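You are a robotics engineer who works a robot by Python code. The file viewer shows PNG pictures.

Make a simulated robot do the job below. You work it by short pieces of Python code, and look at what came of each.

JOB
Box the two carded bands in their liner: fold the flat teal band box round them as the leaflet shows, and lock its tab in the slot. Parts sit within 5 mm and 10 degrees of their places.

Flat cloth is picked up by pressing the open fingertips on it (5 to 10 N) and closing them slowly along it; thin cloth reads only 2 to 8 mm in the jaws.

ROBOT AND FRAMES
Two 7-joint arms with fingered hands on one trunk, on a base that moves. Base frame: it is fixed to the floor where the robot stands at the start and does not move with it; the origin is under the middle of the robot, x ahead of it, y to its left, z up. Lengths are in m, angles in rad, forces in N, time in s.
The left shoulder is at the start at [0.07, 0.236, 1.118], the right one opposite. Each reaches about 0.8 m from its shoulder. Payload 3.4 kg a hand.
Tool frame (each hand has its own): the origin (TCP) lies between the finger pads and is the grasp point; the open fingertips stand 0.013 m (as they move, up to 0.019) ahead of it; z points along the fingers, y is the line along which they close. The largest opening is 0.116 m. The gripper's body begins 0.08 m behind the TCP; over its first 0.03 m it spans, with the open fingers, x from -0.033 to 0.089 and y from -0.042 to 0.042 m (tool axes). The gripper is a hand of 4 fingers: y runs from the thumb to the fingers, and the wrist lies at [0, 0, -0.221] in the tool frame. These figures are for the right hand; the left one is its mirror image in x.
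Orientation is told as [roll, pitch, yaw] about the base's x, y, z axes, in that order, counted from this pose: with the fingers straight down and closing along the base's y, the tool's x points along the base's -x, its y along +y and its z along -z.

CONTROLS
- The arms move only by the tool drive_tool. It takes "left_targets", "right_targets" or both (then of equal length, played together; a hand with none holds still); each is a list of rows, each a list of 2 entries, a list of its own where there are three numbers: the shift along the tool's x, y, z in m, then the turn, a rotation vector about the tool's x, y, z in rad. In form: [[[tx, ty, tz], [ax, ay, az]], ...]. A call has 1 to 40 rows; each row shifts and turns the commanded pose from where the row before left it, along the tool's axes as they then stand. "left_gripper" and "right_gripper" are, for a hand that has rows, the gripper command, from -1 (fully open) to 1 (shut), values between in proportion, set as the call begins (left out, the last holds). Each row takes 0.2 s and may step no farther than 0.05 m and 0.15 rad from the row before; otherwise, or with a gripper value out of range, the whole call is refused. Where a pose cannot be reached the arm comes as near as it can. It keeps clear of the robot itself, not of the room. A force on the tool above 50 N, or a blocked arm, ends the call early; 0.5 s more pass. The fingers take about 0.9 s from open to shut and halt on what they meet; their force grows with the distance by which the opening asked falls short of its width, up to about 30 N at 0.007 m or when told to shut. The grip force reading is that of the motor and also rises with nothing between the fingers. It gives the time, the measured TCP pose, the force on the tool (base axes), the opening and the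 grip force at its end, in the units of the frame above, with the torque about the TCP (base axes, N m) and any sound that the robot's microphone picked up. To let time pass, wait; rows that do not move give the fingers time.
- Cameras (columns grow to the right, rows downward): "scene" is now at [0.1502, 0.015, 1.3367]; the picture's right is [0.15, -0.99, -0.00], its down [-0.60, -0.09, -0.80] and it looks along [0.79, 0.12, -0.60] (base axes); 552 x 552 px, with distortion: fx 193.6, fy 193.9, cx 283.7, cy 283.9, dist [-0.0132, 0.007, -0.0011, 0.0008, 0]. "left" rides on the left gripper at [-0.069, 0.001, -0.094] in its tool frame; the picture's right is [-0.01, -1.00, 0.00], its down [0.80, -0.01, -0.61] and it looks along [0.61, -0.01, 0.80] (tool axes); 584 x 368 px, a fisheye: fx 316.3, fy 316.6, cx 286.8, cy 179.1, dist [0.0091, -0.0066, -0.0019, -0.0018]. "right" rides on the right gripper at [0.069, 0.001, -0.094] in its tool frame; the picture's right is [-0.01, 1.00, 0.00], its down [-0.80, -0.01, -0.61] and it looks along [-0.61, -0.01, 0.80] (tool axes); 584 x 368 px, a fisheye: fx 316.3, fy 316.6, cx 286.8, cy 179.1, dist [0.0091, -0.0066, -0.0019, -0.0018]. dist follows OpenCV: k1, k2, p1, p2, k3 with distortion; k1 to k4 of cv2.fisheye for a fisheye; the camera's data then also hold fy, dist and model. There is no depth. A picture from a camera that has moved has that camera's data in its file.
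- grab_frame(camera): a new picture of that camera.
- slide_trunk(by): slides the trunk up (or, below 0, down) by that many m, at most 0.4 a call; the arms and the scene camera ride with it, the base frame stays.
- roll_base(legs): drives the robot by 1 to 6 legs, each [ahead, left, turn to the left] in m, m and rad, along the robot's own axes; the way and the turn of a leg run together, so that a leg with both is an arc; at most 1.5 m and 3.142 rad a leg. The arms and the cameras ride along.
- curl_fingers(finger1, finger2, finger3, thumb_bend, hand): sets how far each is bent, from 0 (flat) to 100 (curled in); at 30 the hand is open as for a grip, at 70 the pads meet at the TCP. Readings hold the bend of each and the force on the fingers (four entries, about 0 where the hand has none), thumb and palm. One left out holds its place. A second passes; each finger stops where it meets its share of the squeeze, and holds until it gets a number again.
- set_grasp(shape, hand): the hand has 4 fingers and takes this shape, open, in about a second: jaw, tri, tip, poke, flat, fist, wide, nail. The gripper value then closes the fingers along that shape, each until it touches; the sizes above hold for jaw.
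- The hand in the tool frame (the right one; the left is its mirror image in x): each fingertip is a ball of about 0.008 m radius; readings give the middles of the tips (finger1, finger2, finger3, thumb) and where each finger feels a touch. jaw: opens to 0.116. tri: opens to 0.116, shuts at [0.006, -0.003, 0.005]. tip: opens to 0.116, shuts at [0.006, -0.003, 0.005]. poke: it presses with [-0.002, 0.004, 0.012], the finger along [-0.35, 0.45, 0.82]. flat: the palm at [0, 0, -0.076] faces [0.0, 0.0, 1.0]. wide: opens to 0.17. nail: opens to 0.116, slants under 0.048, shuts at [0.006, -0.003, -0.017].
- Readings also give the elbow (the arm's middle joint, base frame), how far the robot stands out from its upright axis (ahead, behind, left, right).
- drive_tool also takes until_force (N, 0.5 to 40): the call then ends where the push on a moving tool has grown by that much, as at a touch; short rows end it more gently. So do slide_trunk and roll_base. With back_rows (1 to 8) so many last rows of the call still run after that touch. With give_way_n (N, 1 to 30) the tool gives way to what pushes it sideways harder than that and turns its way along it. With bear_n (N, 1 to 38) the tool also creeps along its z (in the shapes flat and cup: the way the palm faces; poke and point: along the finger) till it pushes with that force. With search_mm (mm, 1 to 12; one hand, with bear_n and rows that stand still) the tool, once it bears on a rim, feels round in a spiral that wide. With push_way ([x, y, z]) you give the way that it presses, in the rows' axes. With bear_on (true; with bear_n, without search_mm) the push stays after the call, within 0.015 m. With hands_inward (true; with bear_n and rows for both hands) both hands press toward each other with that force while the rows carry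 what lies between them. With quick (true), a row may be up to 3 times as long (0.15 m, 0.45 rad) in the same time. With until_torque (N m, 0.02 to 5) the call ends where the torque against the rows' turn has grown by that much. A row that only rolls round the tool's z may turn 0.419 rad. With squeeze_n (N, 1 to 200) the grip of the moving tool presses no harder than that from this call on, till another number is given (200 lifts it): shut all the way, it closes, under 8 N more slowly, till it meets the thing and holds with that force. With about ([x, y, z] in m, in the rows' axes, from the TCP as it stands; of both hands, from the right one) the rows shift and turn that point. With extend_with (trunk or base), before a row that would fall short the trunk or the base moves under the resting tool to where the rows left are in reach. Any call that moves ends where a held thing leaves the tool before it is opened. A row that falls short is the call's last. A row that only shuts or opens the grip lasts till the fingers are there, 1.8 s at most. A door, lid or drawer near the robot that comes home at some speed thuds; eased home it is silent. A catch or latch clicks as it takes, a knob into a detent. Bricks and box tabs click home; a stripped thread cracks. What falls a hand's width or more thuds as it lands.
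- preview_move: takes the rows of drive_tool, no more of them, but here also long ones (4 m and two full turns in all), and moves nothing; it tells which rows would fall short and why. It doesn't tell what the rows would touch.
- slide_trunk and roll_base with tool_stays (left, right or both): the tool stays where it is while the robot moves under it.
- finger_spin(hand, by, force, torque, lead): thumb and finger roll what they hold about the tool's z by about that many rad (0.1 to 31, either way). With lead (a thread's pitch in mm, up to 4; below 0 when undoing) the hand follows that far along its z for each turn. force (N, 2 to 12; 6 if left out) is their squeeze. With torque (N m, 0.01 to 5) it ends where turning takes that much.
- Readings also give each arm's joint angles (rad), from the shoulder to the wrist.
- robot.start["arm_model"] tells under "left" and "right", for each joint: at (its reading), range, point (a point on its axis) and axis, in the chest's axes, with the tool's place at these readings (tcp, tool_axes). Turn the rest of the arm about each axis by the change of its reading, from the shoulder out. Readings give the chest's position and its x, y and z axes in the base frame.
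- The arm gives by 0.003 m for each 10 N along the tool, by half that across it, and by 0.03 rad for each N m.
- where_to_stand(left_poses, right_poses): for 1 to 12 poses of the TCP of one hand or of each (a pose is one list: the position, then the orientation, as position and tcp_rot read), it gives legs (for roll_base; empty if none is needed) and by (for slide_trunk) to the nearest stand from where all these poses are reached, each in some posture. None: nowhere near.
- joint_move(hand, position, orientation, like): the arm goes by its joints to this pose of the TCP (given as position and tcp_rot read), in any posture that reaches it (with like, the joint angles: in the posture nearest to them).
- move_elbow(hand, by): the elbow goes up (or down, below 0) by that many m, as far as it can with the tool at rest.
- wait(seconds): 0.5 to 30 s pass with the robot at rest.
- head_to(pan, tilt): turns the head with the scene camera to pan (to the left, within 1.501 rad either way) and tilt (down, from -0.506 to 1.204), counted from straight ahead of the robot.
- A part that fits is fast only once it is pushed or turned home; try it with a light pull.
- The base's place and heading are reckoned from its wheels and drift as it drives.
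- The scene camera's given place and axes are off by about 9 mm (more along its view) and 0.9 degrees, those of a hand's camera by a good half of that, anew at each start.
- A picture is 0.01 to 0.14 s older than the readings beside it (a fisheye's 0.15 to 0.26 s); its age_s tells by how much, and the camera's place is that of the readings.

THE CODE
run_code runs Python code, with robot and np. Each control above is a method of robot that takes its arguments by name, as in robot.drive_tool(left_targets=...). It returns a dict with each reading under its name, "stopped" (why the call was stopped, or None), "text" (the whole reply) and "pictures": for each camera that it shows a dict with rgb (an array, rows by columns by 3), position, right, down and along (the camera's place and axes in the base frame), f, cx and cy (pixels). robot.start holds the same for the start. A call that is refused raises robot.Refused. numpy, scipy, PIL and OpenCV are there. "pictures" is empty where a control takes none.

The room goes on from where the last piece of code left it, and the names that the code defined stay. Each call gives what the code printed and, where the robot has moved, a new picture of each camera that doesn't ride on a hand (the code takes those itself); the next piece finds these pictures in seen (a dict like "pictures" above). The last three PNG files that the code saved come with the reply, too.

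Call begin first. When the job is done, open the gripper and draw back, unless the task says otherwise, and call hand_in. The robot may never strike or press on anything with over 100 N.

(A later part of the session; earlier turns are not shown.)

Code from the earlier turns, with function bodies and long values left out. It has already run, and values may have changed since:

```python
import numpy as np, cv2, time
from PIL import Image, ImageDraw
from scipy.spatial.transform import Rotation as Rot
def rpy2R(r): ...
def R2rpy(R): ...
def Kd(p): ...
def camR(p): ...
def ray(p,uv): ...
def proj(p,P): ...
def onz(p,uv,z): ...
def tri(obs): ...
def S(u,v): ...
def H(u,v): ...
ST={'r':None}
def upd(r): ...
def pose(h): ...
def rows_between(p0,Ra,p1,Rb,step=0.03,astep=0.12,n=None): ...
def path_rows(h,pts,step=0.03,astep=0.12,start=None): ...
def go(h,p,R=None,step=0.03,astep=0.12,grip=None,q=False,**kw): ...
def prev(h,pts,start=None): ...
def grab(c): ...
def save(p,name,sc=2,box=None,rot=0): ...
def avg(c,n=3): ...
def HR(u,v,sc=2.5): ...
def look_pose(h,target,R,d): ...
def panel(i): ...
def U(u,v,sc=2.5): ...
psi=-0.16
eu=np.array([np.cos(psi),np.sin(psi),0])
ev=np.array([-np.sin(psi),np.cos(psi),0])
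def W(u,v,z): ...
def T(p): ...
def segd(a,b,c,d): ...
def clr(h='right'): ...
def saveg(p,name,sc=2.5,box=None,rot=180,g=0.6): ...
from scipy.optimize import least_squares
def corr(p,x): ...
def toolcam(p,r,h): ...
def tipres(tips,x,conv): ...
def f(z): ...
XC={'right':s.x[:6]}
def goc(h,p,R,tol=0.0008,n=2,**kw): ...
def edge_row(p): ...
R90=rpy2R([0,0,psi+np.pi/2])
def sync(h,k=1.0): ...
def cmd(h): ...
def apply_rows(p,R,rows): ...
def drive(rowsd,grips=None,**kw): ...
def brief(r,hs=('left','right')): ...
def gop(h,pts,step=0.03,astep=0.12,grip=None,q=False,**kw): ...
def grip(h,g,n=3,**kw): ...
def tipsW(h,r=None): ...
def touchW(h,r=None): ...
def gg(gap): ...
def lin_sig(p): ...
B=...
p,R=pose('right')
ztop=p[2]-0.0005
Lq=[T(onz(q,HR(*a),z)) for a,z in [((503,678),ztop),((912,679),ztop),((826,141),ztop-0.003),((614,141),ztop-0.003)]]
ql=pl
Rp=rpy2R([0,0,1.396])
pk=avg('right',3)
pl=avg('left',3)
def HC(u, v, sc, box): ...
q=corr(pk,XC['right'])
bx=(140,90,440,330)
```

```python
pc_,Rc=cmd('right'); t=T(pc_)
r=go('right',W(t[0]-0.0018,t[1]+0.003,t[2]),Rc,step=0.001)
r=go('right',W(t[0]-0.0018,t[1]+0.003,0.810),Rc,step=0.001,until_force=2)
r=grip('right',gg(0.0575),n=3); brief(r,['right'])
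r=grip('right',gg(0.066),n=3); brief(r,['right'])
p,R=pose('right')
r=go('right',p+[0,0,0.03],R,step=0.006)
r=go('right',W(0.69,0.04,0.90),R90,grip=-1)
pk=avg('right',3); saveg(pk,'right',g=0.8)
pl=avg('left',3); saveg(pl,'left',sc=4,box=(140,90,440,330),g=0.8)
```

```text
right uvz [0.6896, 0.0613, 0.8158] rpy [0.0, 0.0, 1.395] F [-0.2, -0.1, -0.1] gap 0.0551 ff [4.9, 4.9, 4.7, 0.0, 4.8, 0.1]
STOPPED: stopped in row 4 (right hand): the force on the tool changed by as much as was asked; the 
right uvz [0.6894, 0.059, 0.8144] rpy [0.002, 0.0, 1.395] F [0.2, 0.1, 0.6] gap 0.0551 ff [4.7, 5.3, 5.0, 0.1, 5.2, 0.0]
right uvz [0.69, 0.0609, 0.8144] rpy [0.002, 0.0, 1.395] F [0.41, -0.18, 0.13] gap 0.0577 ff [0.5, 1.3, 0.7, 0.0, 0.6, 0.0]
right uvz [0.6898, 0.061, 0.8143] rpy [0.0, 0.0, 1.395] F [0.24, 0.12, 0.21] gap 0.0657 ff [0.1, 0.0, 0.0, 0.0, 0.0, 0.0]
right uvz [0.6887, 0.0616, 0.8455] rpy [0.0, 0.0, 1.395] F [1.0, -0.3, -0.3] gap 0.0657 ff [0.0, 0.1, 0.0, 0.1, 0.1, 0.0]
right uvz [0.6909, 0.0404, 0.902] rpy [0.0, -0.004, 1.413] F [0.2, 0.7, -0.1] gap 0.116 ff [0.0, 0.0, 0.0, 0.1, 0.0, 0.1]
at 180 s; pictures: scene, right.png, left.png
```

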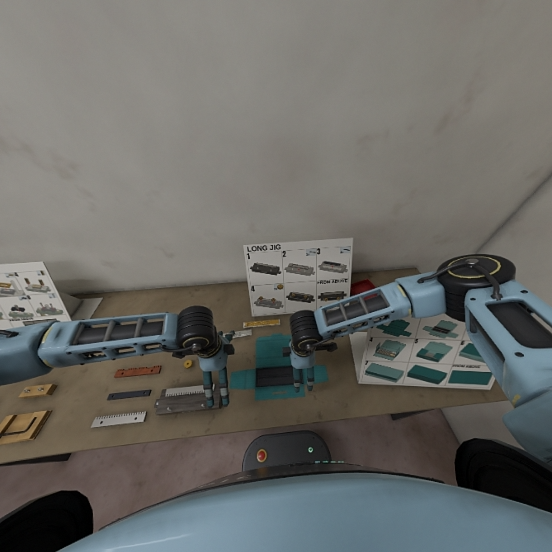

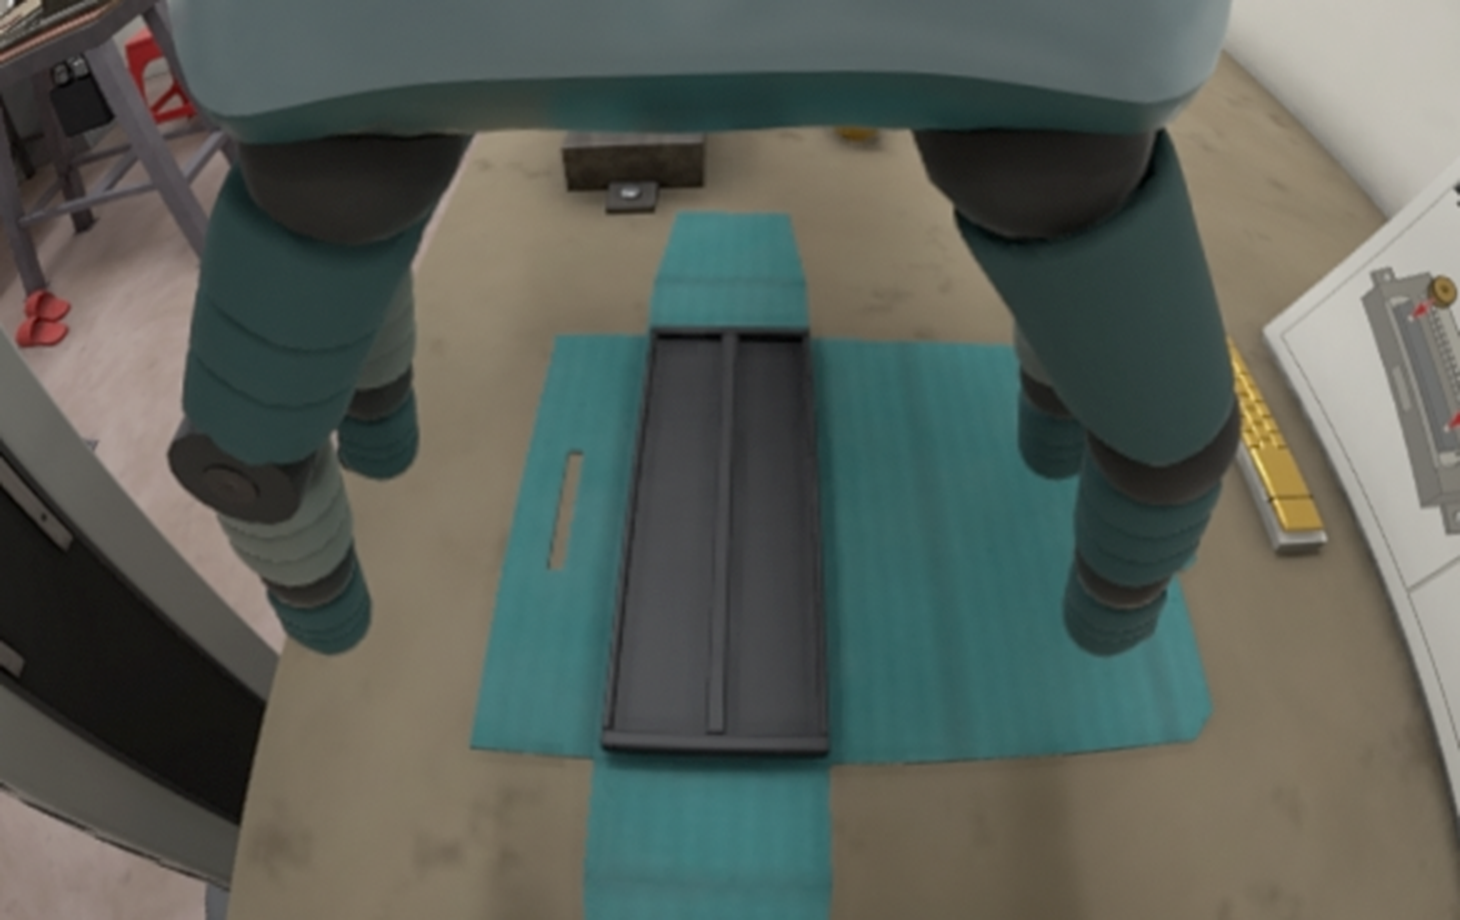

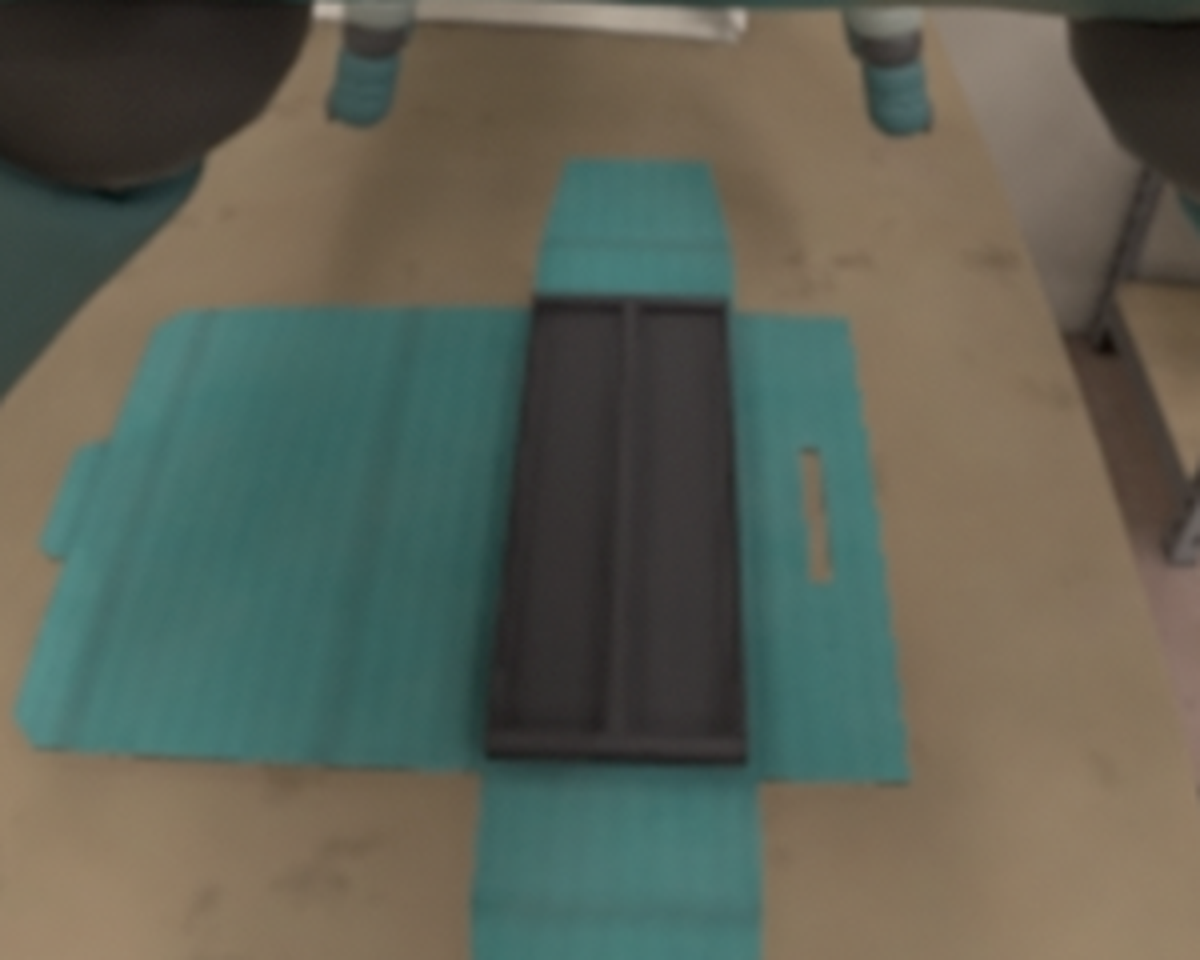

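```python
def Ry(yaw,pitch=0,roll=0):
    # yaw in table frame; pitch/roll about the tool's own (yawed) axes
    return Rot.from_euler('z',psi+yaw).as_matrix()@rpy2R([roll,pitch,0])
VL=[];VR=[]
VL.append(avg('left',2))
r=go('left',W(0.66,0.40,1.0),Ry(np.pi/2),q=True)
r=upd(robot.set_grasp(shape='wide',hand='right'))
for u,v,z,yw,pt in [(0.70,0.02,0.92,np.pi/2,0),(0.72,0.06,0.86,np.pi/2,0),(0.66,0.05,0.92,0.8,0),(0.63,0.11,0.93,0,0),(0.68,0.11,0.87,0,0),(0.66,0.15,0.90,-0.5,0),(0.80,0.13,0.88,0,0.1)]:
    r=go('right',W(u,v,z),Ry(yw,pt),astep=0.14); VR.append(avg('right',2))
saveg(VR[-1],'right',g=0.9); saveg(VR[3],'right2',g=0.9)
```

```text
right uvz [0.7003, 0.0214, 0.9216] rpy [0.0, -0.002, 1.413] F [-0.8, 0.0, -0.7] gap 0.1702 ff [0.1, 0.0, 0.0, 0.1, 0.0, 0.0]
right uvz [0.7184, 0.0595, 0.858] rpy [-0.001, 0.0, 1.413] F [-0.5, 1.0, -0.8] gap 0.1702 ff [0.1, 0.0, 0.0, 0.1, 0.0, 0.0]
right uvz [0.6601, 0.0498, 0.92] rpy [-0.006, -0.006, 0.639] F [-0.6, -0.6, 0.2] gap 0.1702 ff [0.0, 0.0, 0.0, 0.0, 0.0, 0.0]
right uvz [0.6305, 0.1094, 0.9284] rpy [0.0, 0.001, -0.161] F [0.0, 0.8, 0.5] gap 0.1702 ff [0.1, 0.0, 0.0, 0.0, 0.0, 0.1]
right uvz [0.6789, 0.1103, 0.8717] rpy [-0.004, -0.002, -0.163] F [-0.7, 0.2, 0.6] gap 0.1702 ff [0.0, 0.0, 0.1, 0.1, 0.1, 0.1]
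right uvz [0.6676, 0.142, 0.8936] rpy [0.003, 0.005, -0.54] F [0.5, 1.3, 0.7] gap 0.1702 ff [0.0, 0.1, 0.0, 0.1, 0.0, 0.0]
  >> right hand out of reach, approached as far as the arm can: row 4 (row 4: joint 5, 7 at its end (1 is at the shoulder); short by 0.014 m and 0.122 rad)
right uvz [0.7973, 0.1288, 0.8795] rpy [0.0, 0.102, -0.162] F [-0.4, 0.3, 0.6] gap 0.1702 ff [0.1, 0.0, 0.0, 0.1, 0.1, 0.0]
at 193 s; pictures: scene, right.png, right2.png
```

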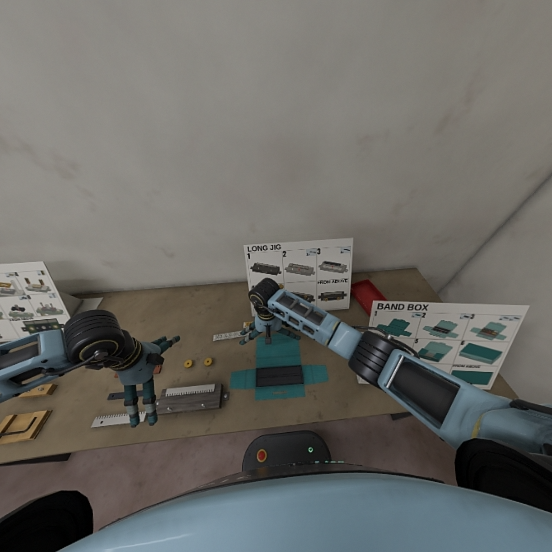

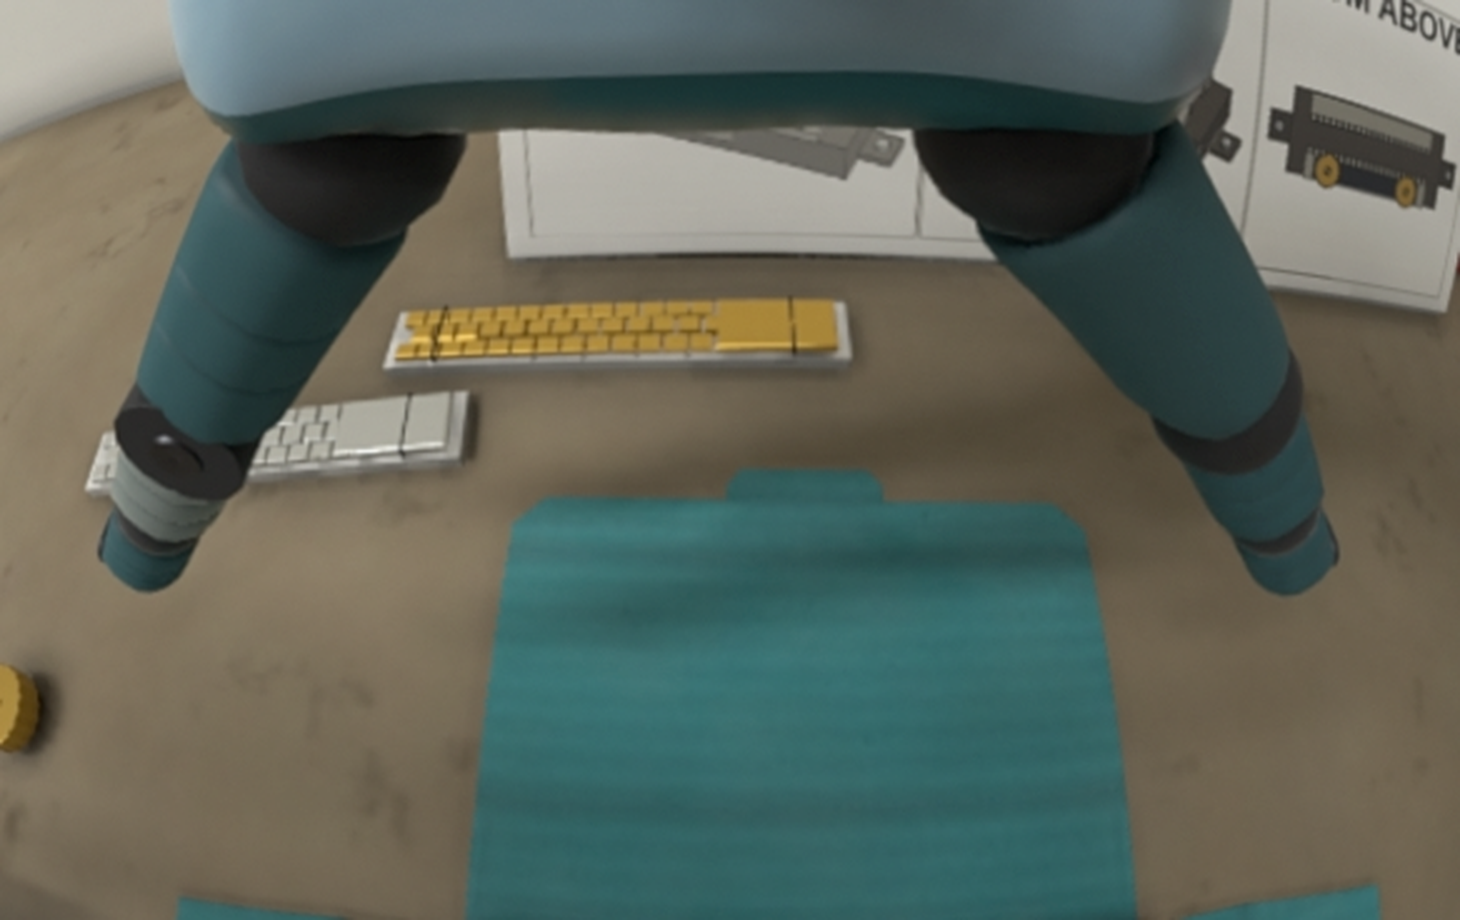

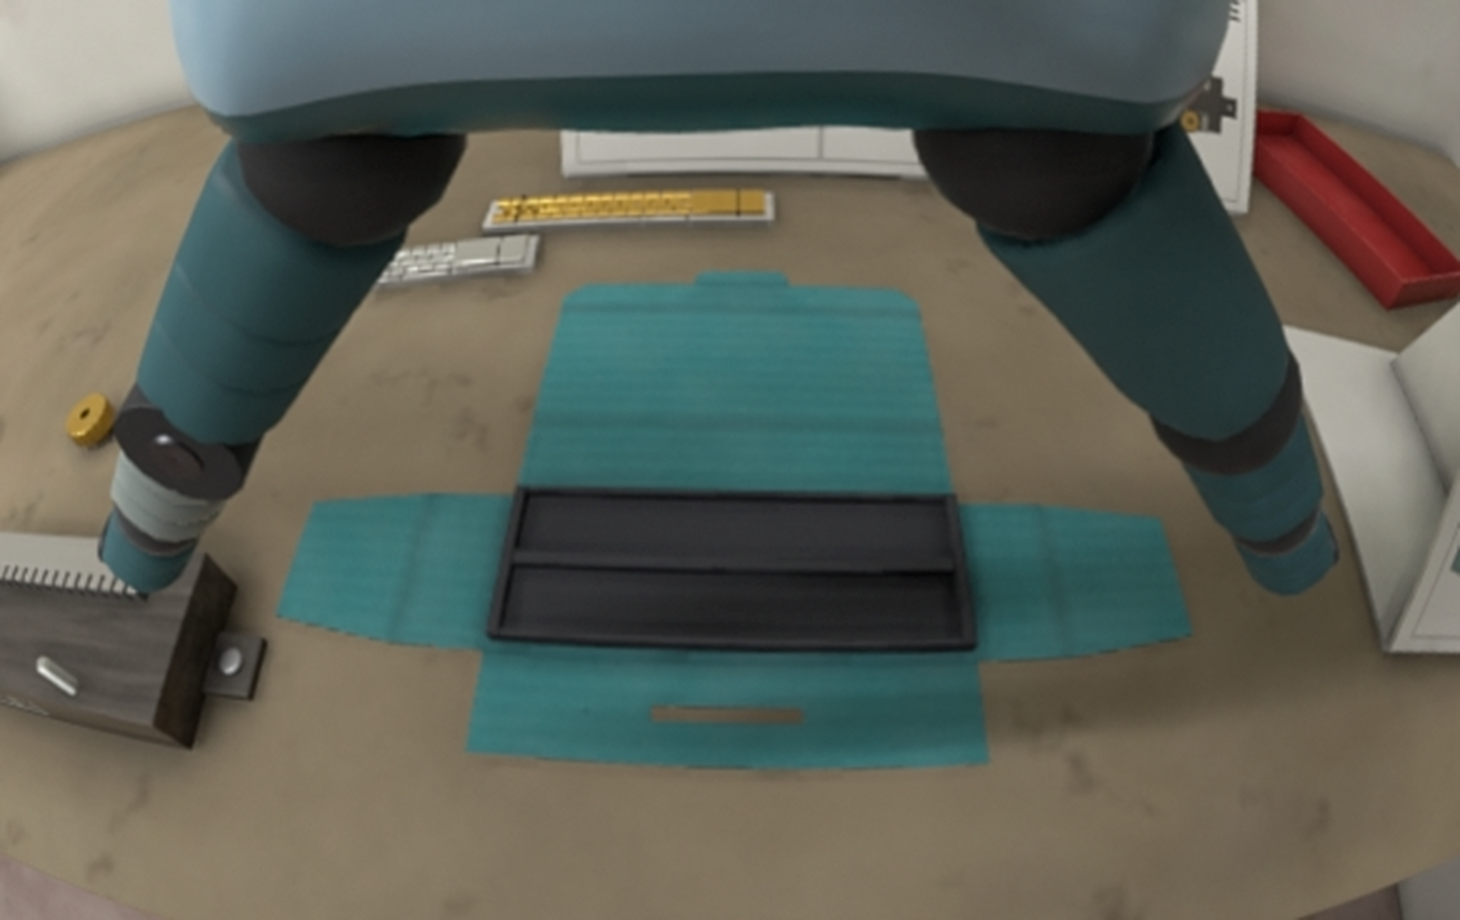

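```python
r=gop('right',[(W(0.68,0.05,0.97),Ry(0.6)),(W(0.60,-0.10,1.0),Ry(np.pi/2))],astep=0.14)
for u,v,z,yw,pt in [(0.70,0.20,0.92,np.pi/2,0),(0.72,0.16,0.865,np.pi/2,0),(0.66,0.17,0.92,2.35,0),(0.63,0.13,0.93,3.0,0),(0.68,0.13,0.88,3.0,0),(0.80,0.25,0.88,3.0,0),(0.76,0.15,0.90,0.8,0),(0.78,0.14,0.92,0.2,0)]:
    r=go('left',W(u,v,z),Ry(yw,pt),astep=0.14); VL.append(avg('left',2))
saveg(VL[-3],'left',g=0.9); saveg(VL[-1],'left2',g=0.9)
```

```text
right uvz [0.6231, -0.0615, 0.9926] rpy [0.005, 0.004, 1.162] F [-0.6, 0.2, -0.1] gap 0.1702 ff [0.0, 0.0, 0.0, 0.0, 0.1, 0.0]
  >> right hand out of reach, approached as far as the arm can: row 12 (row 12: joint 4 at its end (1 is at the shoulder); short by 0.021 m and 0.105 rad)
left uvz [0.6992, 0.202, 0.9209] rpy [0.002, -0.003, 1.406] F [0.5, -0.7, 0.5] gap 0.1693 ff [0.1, 0.0, 0.1, 0.0, 0.0, 0.1]
left uvz [0.7207, 0.1605, 0.8634] rpy [0.002, -0.001, 1.406] F [-0.4, 0.0, -0.1] gap 0.1693 ff [0.1, 0.0, 0.1, 0.0, 0.0, 0.1]
left uvz [0.6612, 0.1703, 0.9188] rpy [0.004, -0.001, 2.192] F [0.8, -0.5, -0.1] gap 0.1693 ff [0.0, 0.0, 0.0, 0.0, 0.1, 0.0]
left uvz [0.6284, 0.1292, 0.93] rpy [0.003, -0.002, 2.84] F [0.2, -0.1, 0.0] gap 0.1694 ff [0.0, 0.0, 0.1, 0.0, 0.0, 0.0]
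left uvz [0.6801, 0.1306, 0.8808] rpy [0.002, 0.004, 2.838] F [-0.2, -0.1, 0.1] gap 0.1694 ff [0.0, 0.1, 0.0, 0.0, 0.1, 0.1]
left uvz [0.7991, 0.2493, 0.8796] rpy [-0.004, 0.0, 2.844] F [-0.2, -0.2, 0.5] gap 0.1694 ff [0.0, 0.0, 0.0, 0.0, 0.1, 0.0]
left uvz [0.7606, 0.1497, 0.8987] rpy [-0.001, 0.0, 0.638] F [-0.2, -0.3, 0.0] gap 0.1693 ff [0.0, 0.0, 0.1, 0.0, 0.0, 0.0]
left uvz [0.7792, 0.1411, 0.9218] rpy [0.001, -0.006, 0.044] F [-0.5, 1.0, 0.4] gap 0.1693 ff [0.1, 0.0, 0.0, 0.1, 0.1, 0.1]
at 214 s; pictures: scene, left.png, left2.png
```

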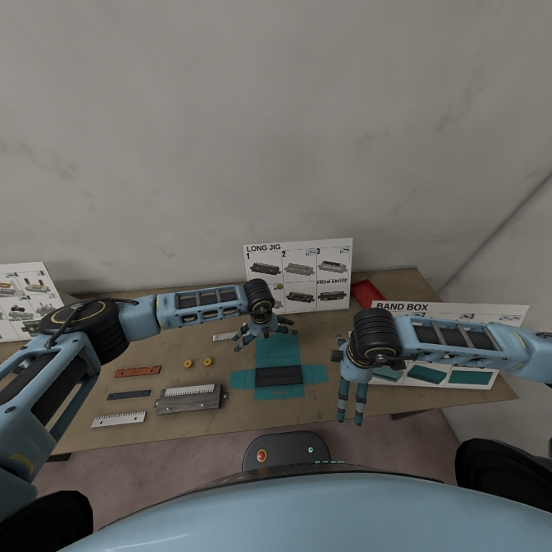

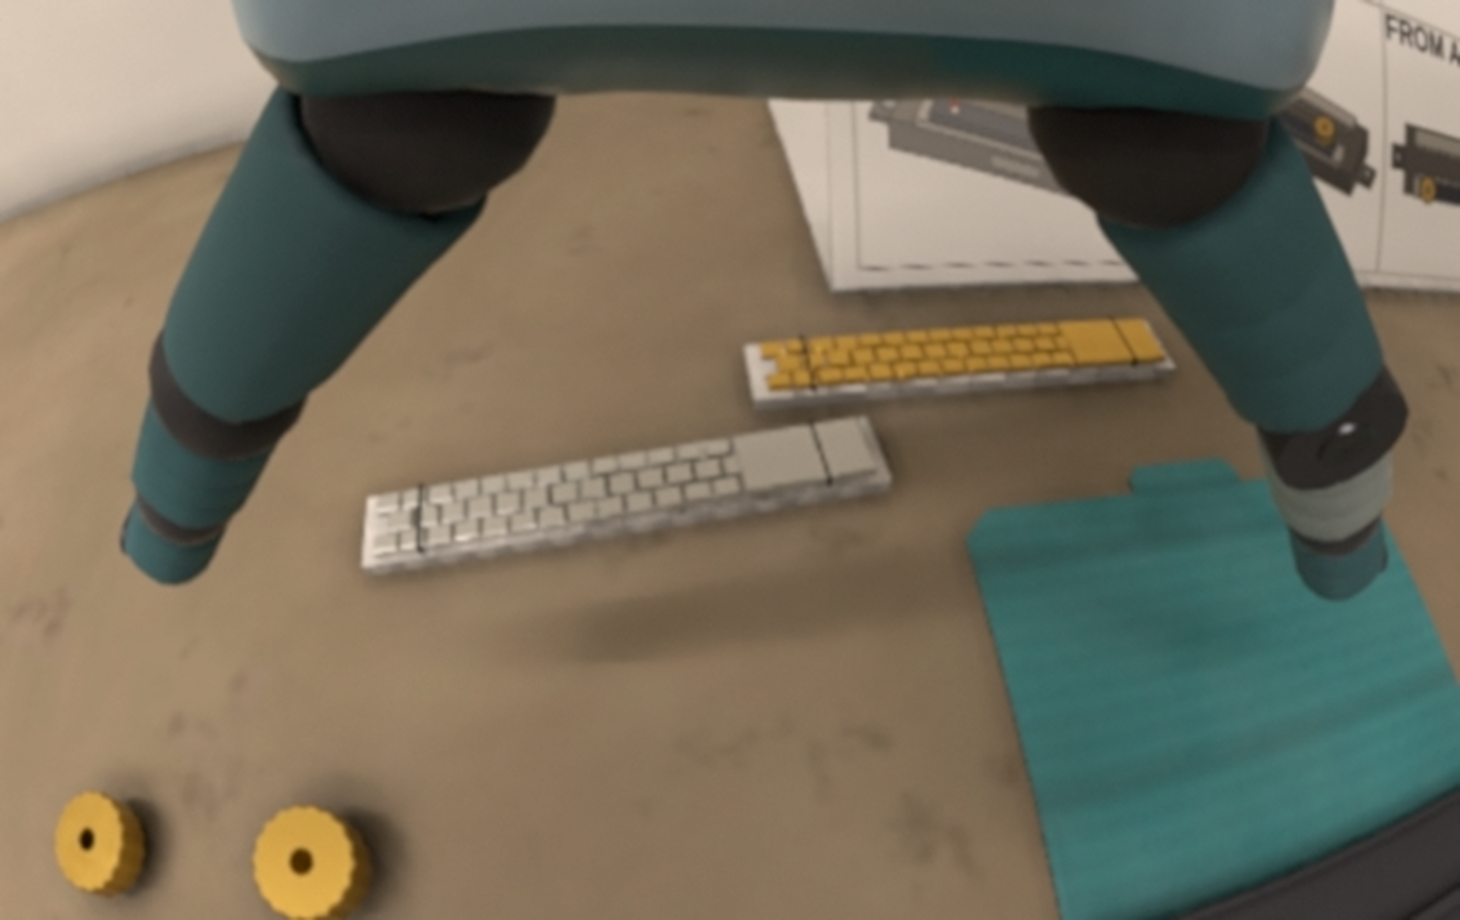

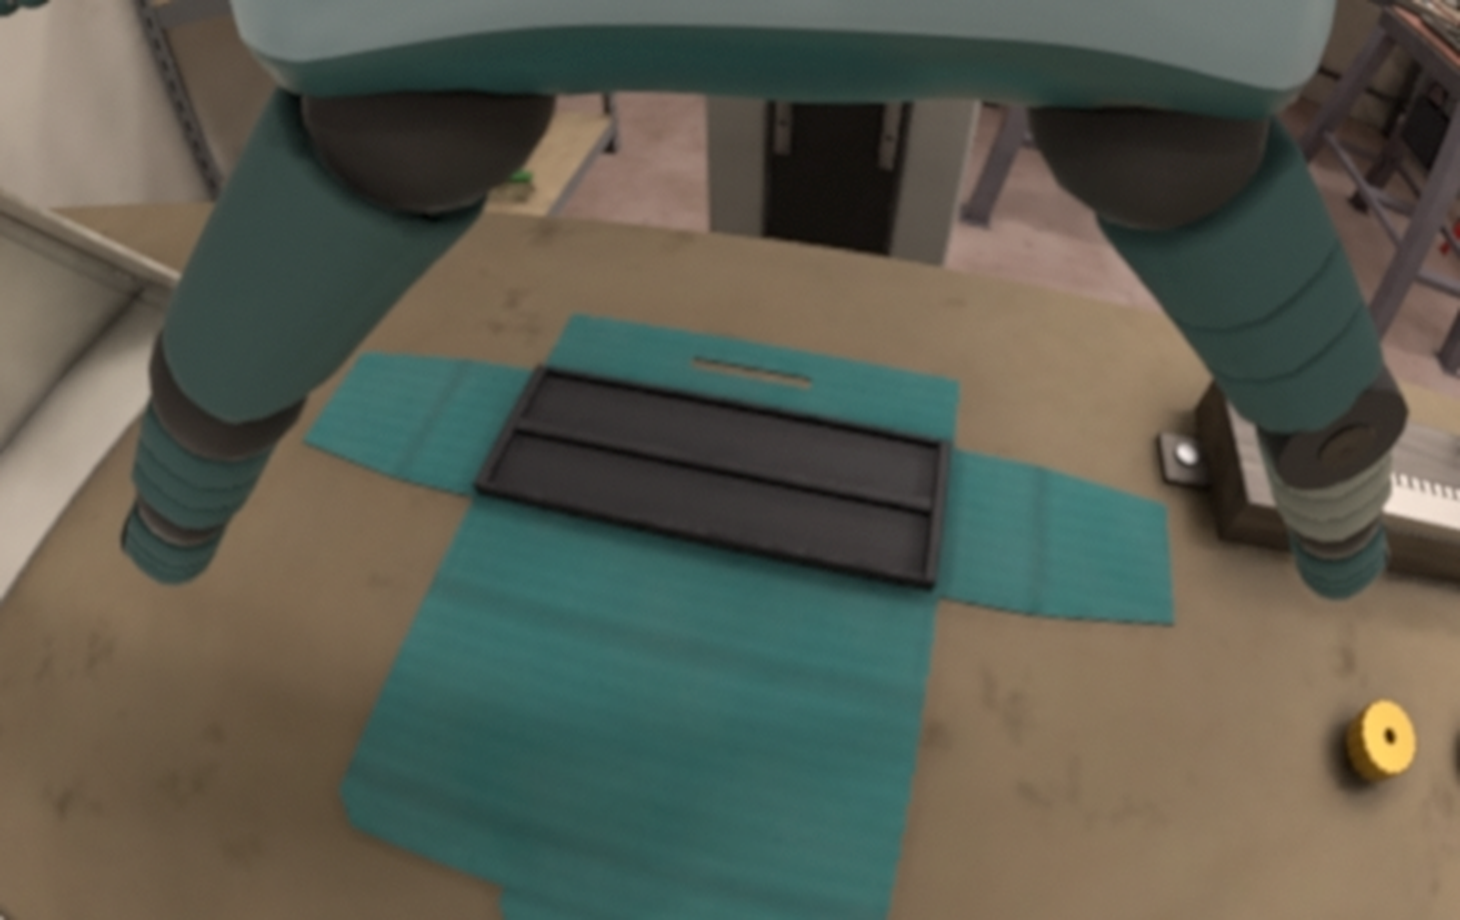

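```python
q=corr(VR[3],XC['right'])
for n,a in dict(wfl=(467,751),wfr=(989,763),ffl=(483,650),ffr=(979,661),e1=(278,617),e2=(313,502),e3=(388,640),e4=(433,493),e5=(1192,634),e6=(1160,518),lidl=(564,299),lipl=(583,286),lipr=(900,290),tabl=(695,284),tabl2=(702,272),slot1=(651,709),slot2=(803,724),cr1=(735,420),cr2=(735,310)).items():
    print(n,T(onz(q,HR(*a),0.8008)).round(4))
```

```text
wfl [0.6259 0.1891 0.8008]
wfr [0.6204 0.0258 0.8008]
ffl [0.6614 0.1884 0.8008]
ffr [0.6559 0.0237 0.8008]
e1 [0.6697 0.2719 0.8008]
e2 [0.7215 0.2722 0.8008]
e3 [0.6635 0.224  0.8008]
e4 [0.7261 0.2197 0.8008]
e5 [ 0.6596 -0.0624  0.8008]
e6 [ 0.7111 -0.0652  0.8008]
lidl [0.8377 0.1821 0.8008]
lipl [0.8469 0.1742 0.8008]
lipr [0.8438 0.0239 0.8008]
tabl [0.8467 0.121  0.8008]
tabl2 [0.8559 0.1179 0.8008]
slot1 [0.6423 0.1311 0.8008]
slot2 [0.6368 0.0837 0.8008]
cr1 [0.7614 0.1032 0.8008]
cr2 [0.8278 0.1024 0.8008]
at 214 s; pictures: none, as the robot has not moved
```

```python
from scipy.ndimage import map_coordinates, gaussian_filter
def handmask(h):
    m=Image.new('L',(1460,920),0); d=ImageDraw.Draw(m)
    if h=='right':
        d.polygon([(150,0),(1250,0),(1210,130),(1325,360),(1360,560),(1310,620),(1250,605),(1130,440),(890,180),(890,150),(490,150),(480,190),(280,440),(200,600),(130,615),(75,560),(100,400),(200,150)],fill=255)
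    else:
        d.polygon([(215,0),(1355,0),(1310,130),(1430,400),(1405,580),(1350,625),(1280,600),(1230,430),(1080,230),(1005,130),(575,115),(560,170),(325,410),(225,590),(160,605),(100,550),(130,340),(250,90)],fill=255)
    return np.array(m.resize((584,368)))[::-1,::-1]>10
HM={h:handmask(h) for h in ['left','right']}
PN=['cu','cv','yaw','L','Wf','fw','ew','eL','eW','back','tabE','tabW','slot0','slot1','slotW']
P0=np.array([0.690,0.106,-0.03,0.082,0.032,0.067,0.116,0.167,0.026,0.156,0.165,0.022,0.046,0.0525,0.0235])
def segs(P):
    cu,cv,yw,L,Wf,fw,ew,eL,eW,back,tabE,tabW,s0,s1,sW=P
    S=[((-fw,-L),(-fw,L))]
    for s in (1,-1):
        S+=[((-fw,s*L),(-Wf-0.002,s*L)),((-Wf,s*(L+0.004)),(-Wf,s*ew)),((-Wf,s*ew),(-eW,s*eL)),((-eW,s*eL),(eW,s*eL)),((eW,s*eL),(Wf,s*ew)),((Wf,s*ew),(Wf,s*(L+0.004))),((Wf+0.01,s*L),(back-0.01,s*L)),((back,s*(L-0.009)),(back,s*0.025))]
    S+=[((tabE,-0.016),(tabE,0.016)),((-s0,-sW),(-s0,sW)),((-s1,-sW),(-s1,sW))]
    return S
def loc2w(P,ab,z=0.8008):
    ab=np.atleast_2d(ab); c,s=np.cos(P[2]),np.sin(P[2])
    u=P[0]+c*ab[:,0]-s*ab[:,1]; v=P[1]+s*ab[:,0]+c*ab[:,1]
    return u[:,None]*eu+v[:,None]*ev+np.array([0,0,z])
def samples(P):
    A=[];D=[]
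    for i,(a,b) in enumerate(segs(P)):
        a=np.array(a);b=np.array(b); n=NS[i]
        t=np.linspace(0.12,0.88,n)[:,None]; A.append(a+t*(b-a)); D.append(np.tile((b-a)/np.linalg.norm(b-a),(n,1)))
    return np.vstack(A),np.vstack(D)
NS=[max(3,int(np.linalg.norm(np.subtract(a,b))/0.008)) for a,b in segs(P0)]
def chroma(p):
    g=p['rgb'].astype(float); return gaussian_filter((g[...,1]-g[...,0]),0.6)
def measure(p,q,P,mask,rng):
    A,D=samples(P); uv=proj(q,loc2w(P,A)); uv2=proj(q,loc2w(P,A+0.002*D)); t=uv2-uv; t/=np.linalg.norm(t,axis=1)[:,None]; n=np.c_[-t[:,1],t[:,0]]
    ch=chroma(p); out=[]
    ss=np.arange(-rng,rng+.01,0.25)
    for i in range(len(A)):
        pts=uv[i]+ss[:,None]*n[i]
        if pts.min()<2 or pts[:,0].max()>581 or pts[:,1].max()>365: continue
        if mask is not None and mask[pts[:,1].astype(int),pts[:,0].astype(int)].any(): continue
        v=map_coordinates(ch,[pts[:,1],pts[:,0]],order=1)
        if v.max()<20 or v.min()>0: continue
        g=np.abs(np.gradient(v)); g=gaussian_filter(g,2); k=g.argmax()
        if k<2 or k>len(ss)-3: continue
        lo,hi=max(0,k-5),min(len(ss),k+6); w=np.clip(g[lo:hi]-0.6*g[k],0,None)
        out.append((i,uv[i]+n[i]*(w*ss[lo:hi]).sum()/w.sum(),n[i]))
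    return out
views=[('right',p) for p in VR]+[('left',p) for p in VL]
z=np.r_[P0,XC['right'],np.zeros(6)]
def cam(z,k):
    h,p=views[k]; return corr(p,z[15:21] if h=='right' else z[21:27])
for it,rng in enumerate([10,7,4,3]):
    M=[measure(views[k][1],cam(z,k),z[:15],HM[views[k][0]],rng) for k in range(len(views))]
    def f(z):
        A,_=samples(z[:15]); Xw=loc2w(z[:15],A); res=[]
        for k,m in enumerate(M):
            if not m: continue
            idx=[a[0] for a in m]; uv=proj(cam(z,k),Xw[idx]); res.append(((uv-np.array([a[1] for a in m]))*np.array([a[2] for a in m])).sum(1))
        return np.r_[np.concatenate(res),(z[11]-0.022)*1e3,(z[14]-0.0235)*1e3,z[15:18]/0.005,z[18:21]/0.01,z[21:24]/0.005,z[24:27]/0.01]
    s=least_squares(f,z,x_scale=0.001,loss='soft_l1',f_scale=1.0); z=s.x
    print(it,[len(m) for m in M],np.median(np.abs(s.fun)).round(2),np.sqrt(np.mean(s.fun**2)).round(2))
print(dict(zip(PN,z[:15].round(4).tolist()))); print(z[15:21].round(4),z[21:27].round(4))
```

```text
0 [106, 84, 114, 126, 92, 108, 44, 104, 91, 75, 103, 121, 93, 12, 95, 85] 0.66 1.45
1 [111, 87, 117, 122, 97, 103, 48, 126, 113, 94, 116, 126, 104, 25, 117, 107] 0.65 1.32
2 [108, 84, 112, 121, 98, 106, 51, 125, 110, 94, 120, 126, 83, 17, 118, 108] 0.59 1.0
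3 [107, 83, 113, 110, 102, 106, 52, 120, 112, 95, 98, 119, 62, 17, 111, 109] 0.52 0.84
{'cu': 0.6885, 'cv': 0.1078, 'yaw': -0.0244, 'L': 0.082, 'Wf': 0.0317, 'fw': 0.0673, 'ew': 0.1161, 'eL': 0.168, 'eW': 0.0255, 'back': 0.1533, 'tabE': 0.1634, 'tabW': 0.022, 'slot0': 0.0519, 'slot1': 0.0528, 'slotW': 0.0235}
[-0.0057  0.0037 -0.0139  0.0006  0.0011 -0.0038] [ 0.0054  0.004  -0.0092  0.004  -0.0073 -0.0044]
at 214 s; pictures: none, as the robot has not moved
```

```python
XC={'right':z[15:21].copy(),'left':z[21:27].copy()}; PB=z[:15].copy()
def shot(h,n=2): return corr(avg(h,n),XC[h])
def ortho(q,u0,u1,v0,v1,zz,res=0.00025,frame=None,grid=0.01,g=0.8):
    us=np.arange(u1,u0,-res); vs=np.arange(v1,v0,-res)
    UU,VV=np.meshgrid(us,vs,indexing='ij')
    if frame is None: Pw=UU.reshape(-1,1)*eu+VV.reshape(-1,1)*ev+np.array([0,0,zz])
    else: Pw=loc2w(frame,np.c_[UU.ravel(),VV.ravel()],zz)
    uv=proj(q,Pw).astype(np.float32).reshape(len(us),len(vs),2)
    im=cv2.remap((255*(q['rgb']/255.)**g).astype(np.uint8),uv[...,0],uv[...,1],cv2.INTER_CUBIC)
    im=Image.fromarray(im); d=ImageDraw.Draw(im,'RGBA')
    if grid:
        for a in np.arange(np.ceil(u0/grid),u1/grid)*grid:
            y=(u1-a)/res; d.line([(0,y),(im.width,y)],fill=(255,255,0,50)); d.text((2,y-10),f'{a*1000:.0f}',fill=(255,255,0,255))
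        for b in np.arange(np.ceil(v0/grid),v1/grid)*grid:
            x=(v1-b)/res; d.line([(x,0),(x,im.height)],fill=(255,255,0,50)); d.text((x+2,2),f'{b*1000:.0f}',fill=(255,255,0,255))
    return im
ortho(corr(VR[4],XC['right']),-0.08,0.175,-0.18,0.18,0.8008,frame=PB).save('o1.png')
ortho(corr(VR[6],XC['right']),0.80,0.96,0.06,0.38,0.803).save('o2.png')
ortho(corr(VL[6],XC['left']),0.80,0.96,0.06,0.38,0.803).save('o3.png')
```

```text
at 214 s; pictures: o1.png, o2.png, o3.png
```

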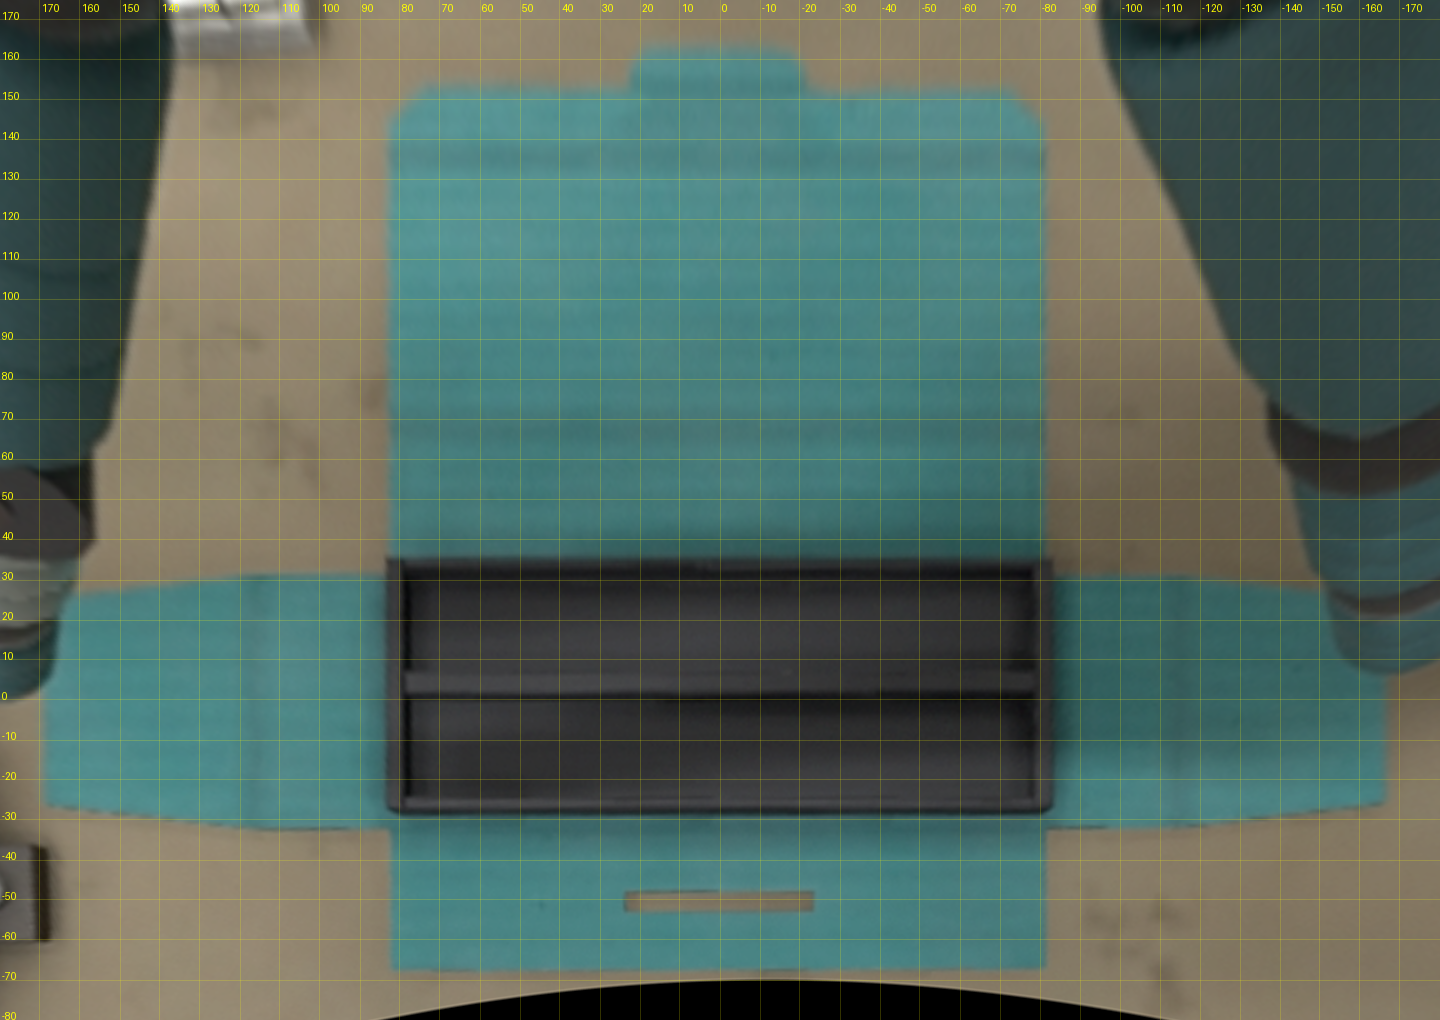

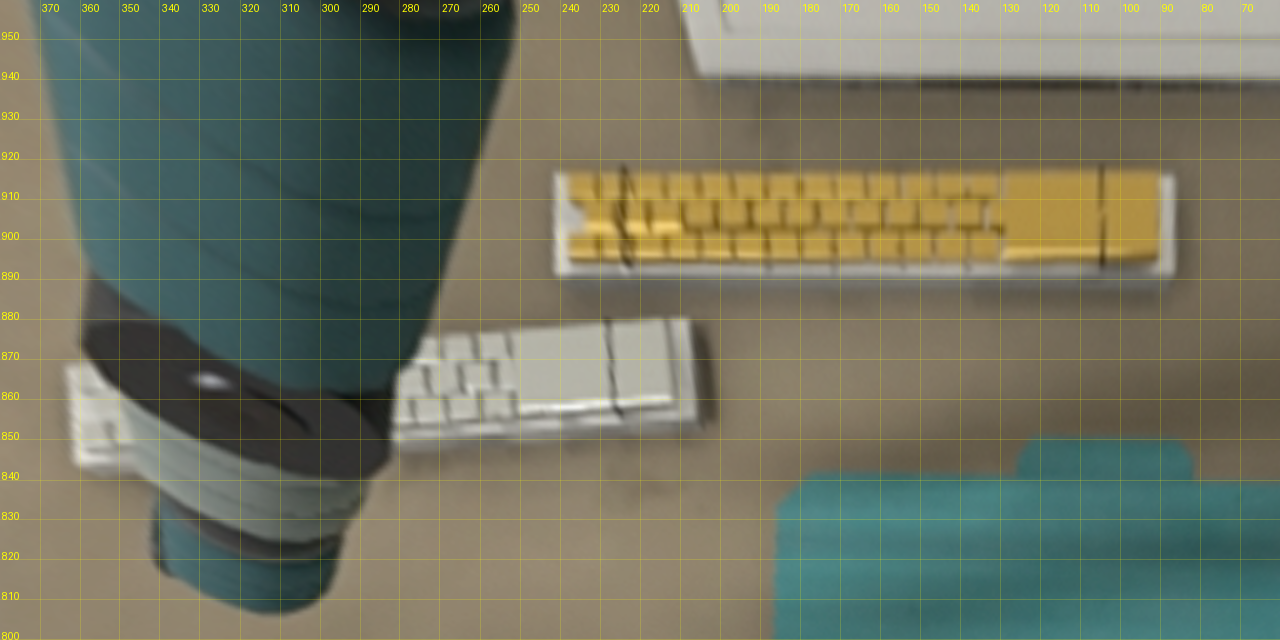

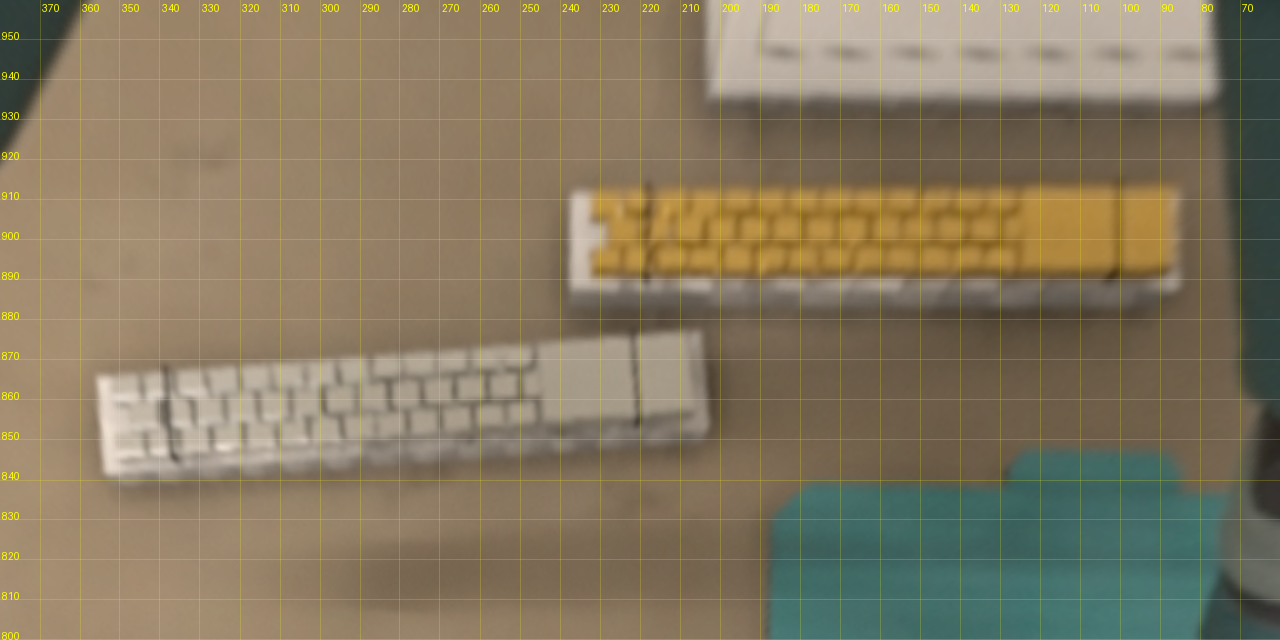

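```python
r=go('left',W(0.68,0.22,0.95),Ry(np.pi/2),astep=0.14)
r=upd(robot.set_grasp(shape='nail',hand='left'))
r=grip('left',gg(0.03),n=4)
Rv=Ry(np.pi/2,-0.92)
pts=[(W(0.66,0.0,1.0),Ry(np.pi/2,-0.3)),(W(0.68,0.155,0.96),Rv)]
print(prev('right',pts))
```

```text
left uvz [0.6786, 0.219, 0.951] rpy [-0.001, 0.003, 1.409] F [-0.4, 0.0, -0.2] gap 0.1693 ff [0.1, 0.0, 0.0, 0.0, 0.0, 0.0]
every row is in reach
right fingertips at the last pose, as now bent (base frame): [[0.598, 0.038, 0.953], [0.601, 0.061, 0.983], [0.788, 0.031, 0.984], [0.784, 0.009, 0.953]]
at 220 s; pictures: scene
```

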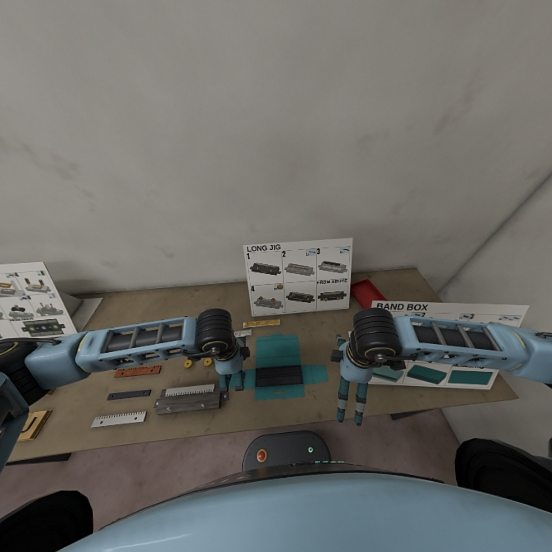

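```python
A1=W(0.786,-0.187,1.075); A2=W(0.73,-0.60,1.075)
r=gop('right',pts[:1]); clr()
r=gop('right',pts[1:]); clr()
def sideview(name):
    q=shot('right',3); r=ST['r']; p,R=pose('left')
    # plane x=+0.019 of the left tool (nearest fingers)
    ys=np.arange(-0.05,0.05,0.000125); zs=np.arange(-0.045,0.02,0.000125); ZZ,YY=np.meshgrid(zs,ys,indexing='ij')
    Pw=p+np.c_[np.full(YY.size,0.019),YY.ravel(),ZZ.ravel()]@R.T
    uv=proj(q,Pw).astype(np.float32).reshape(*YY.shape,2)
    im=Image.fromarray(cv2.remap((255*(q['rgb']/255.)**0.7).astype(np.uint8),uv[...,0],uv[...,1],cv2.INTER_CUBIC)); d=ImageDraw.Draw(im,'RGBA')
    for t in r['left_fingertips']:
        if t[0]>0:
            x=(t[1]+0.05)/0.000125;y=(t[2]+0.045)/0.000125; d.ellipse([x-64,y-64,x+64,y+64],outline=(255,255,0,160))
    d.text((5,5),f"{name} gap {r['left_finger_gap']} {r['left_fingertips'][1]}",fill=(255,0,0))
    return im
ims=[]
for gp in [0.045,0.03,0.015,0.002]:
    r=grip('left',gg(gp),n=4); ims.append(np.array(sideview('nail')))
Image.fromarray(np.vstack([np.hstack(ims[:2]),np.hstack(ims[2:])])).save('m.png')
saveg(avg('right',1),'right')
```

```text
right uvz [0.6583, -0.0027, 1.0001] rpy [-0.008, -0.3, 1.415] F [0.2, -0.2, 0.5] gap 0.1702 ff [0.1, 0.1, 0.0, 0.1, 0.0, 0.1]
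elbow [ 0.545 -0.35   1.208] wrist [ 0.657 -0.068  1.211] forearm-leaflet 0.213 hand 0.2
right uvz [0.678, 0.1585, 0.9606] rpy [0.002, -0.917, 1.413] F [0.1, -0.3, 0.4] gap 0.1702 ff [0.0, 0.0, 0.0, 0.0, 0.1, 0.1]
elbow [ 0.547 -0.291  1.129] wrist [ 0.679 -0.017  1.095] forearm-leaflet 0.173 hand 0.202
at 230 s; pictures: scene, m.png, right.png
```

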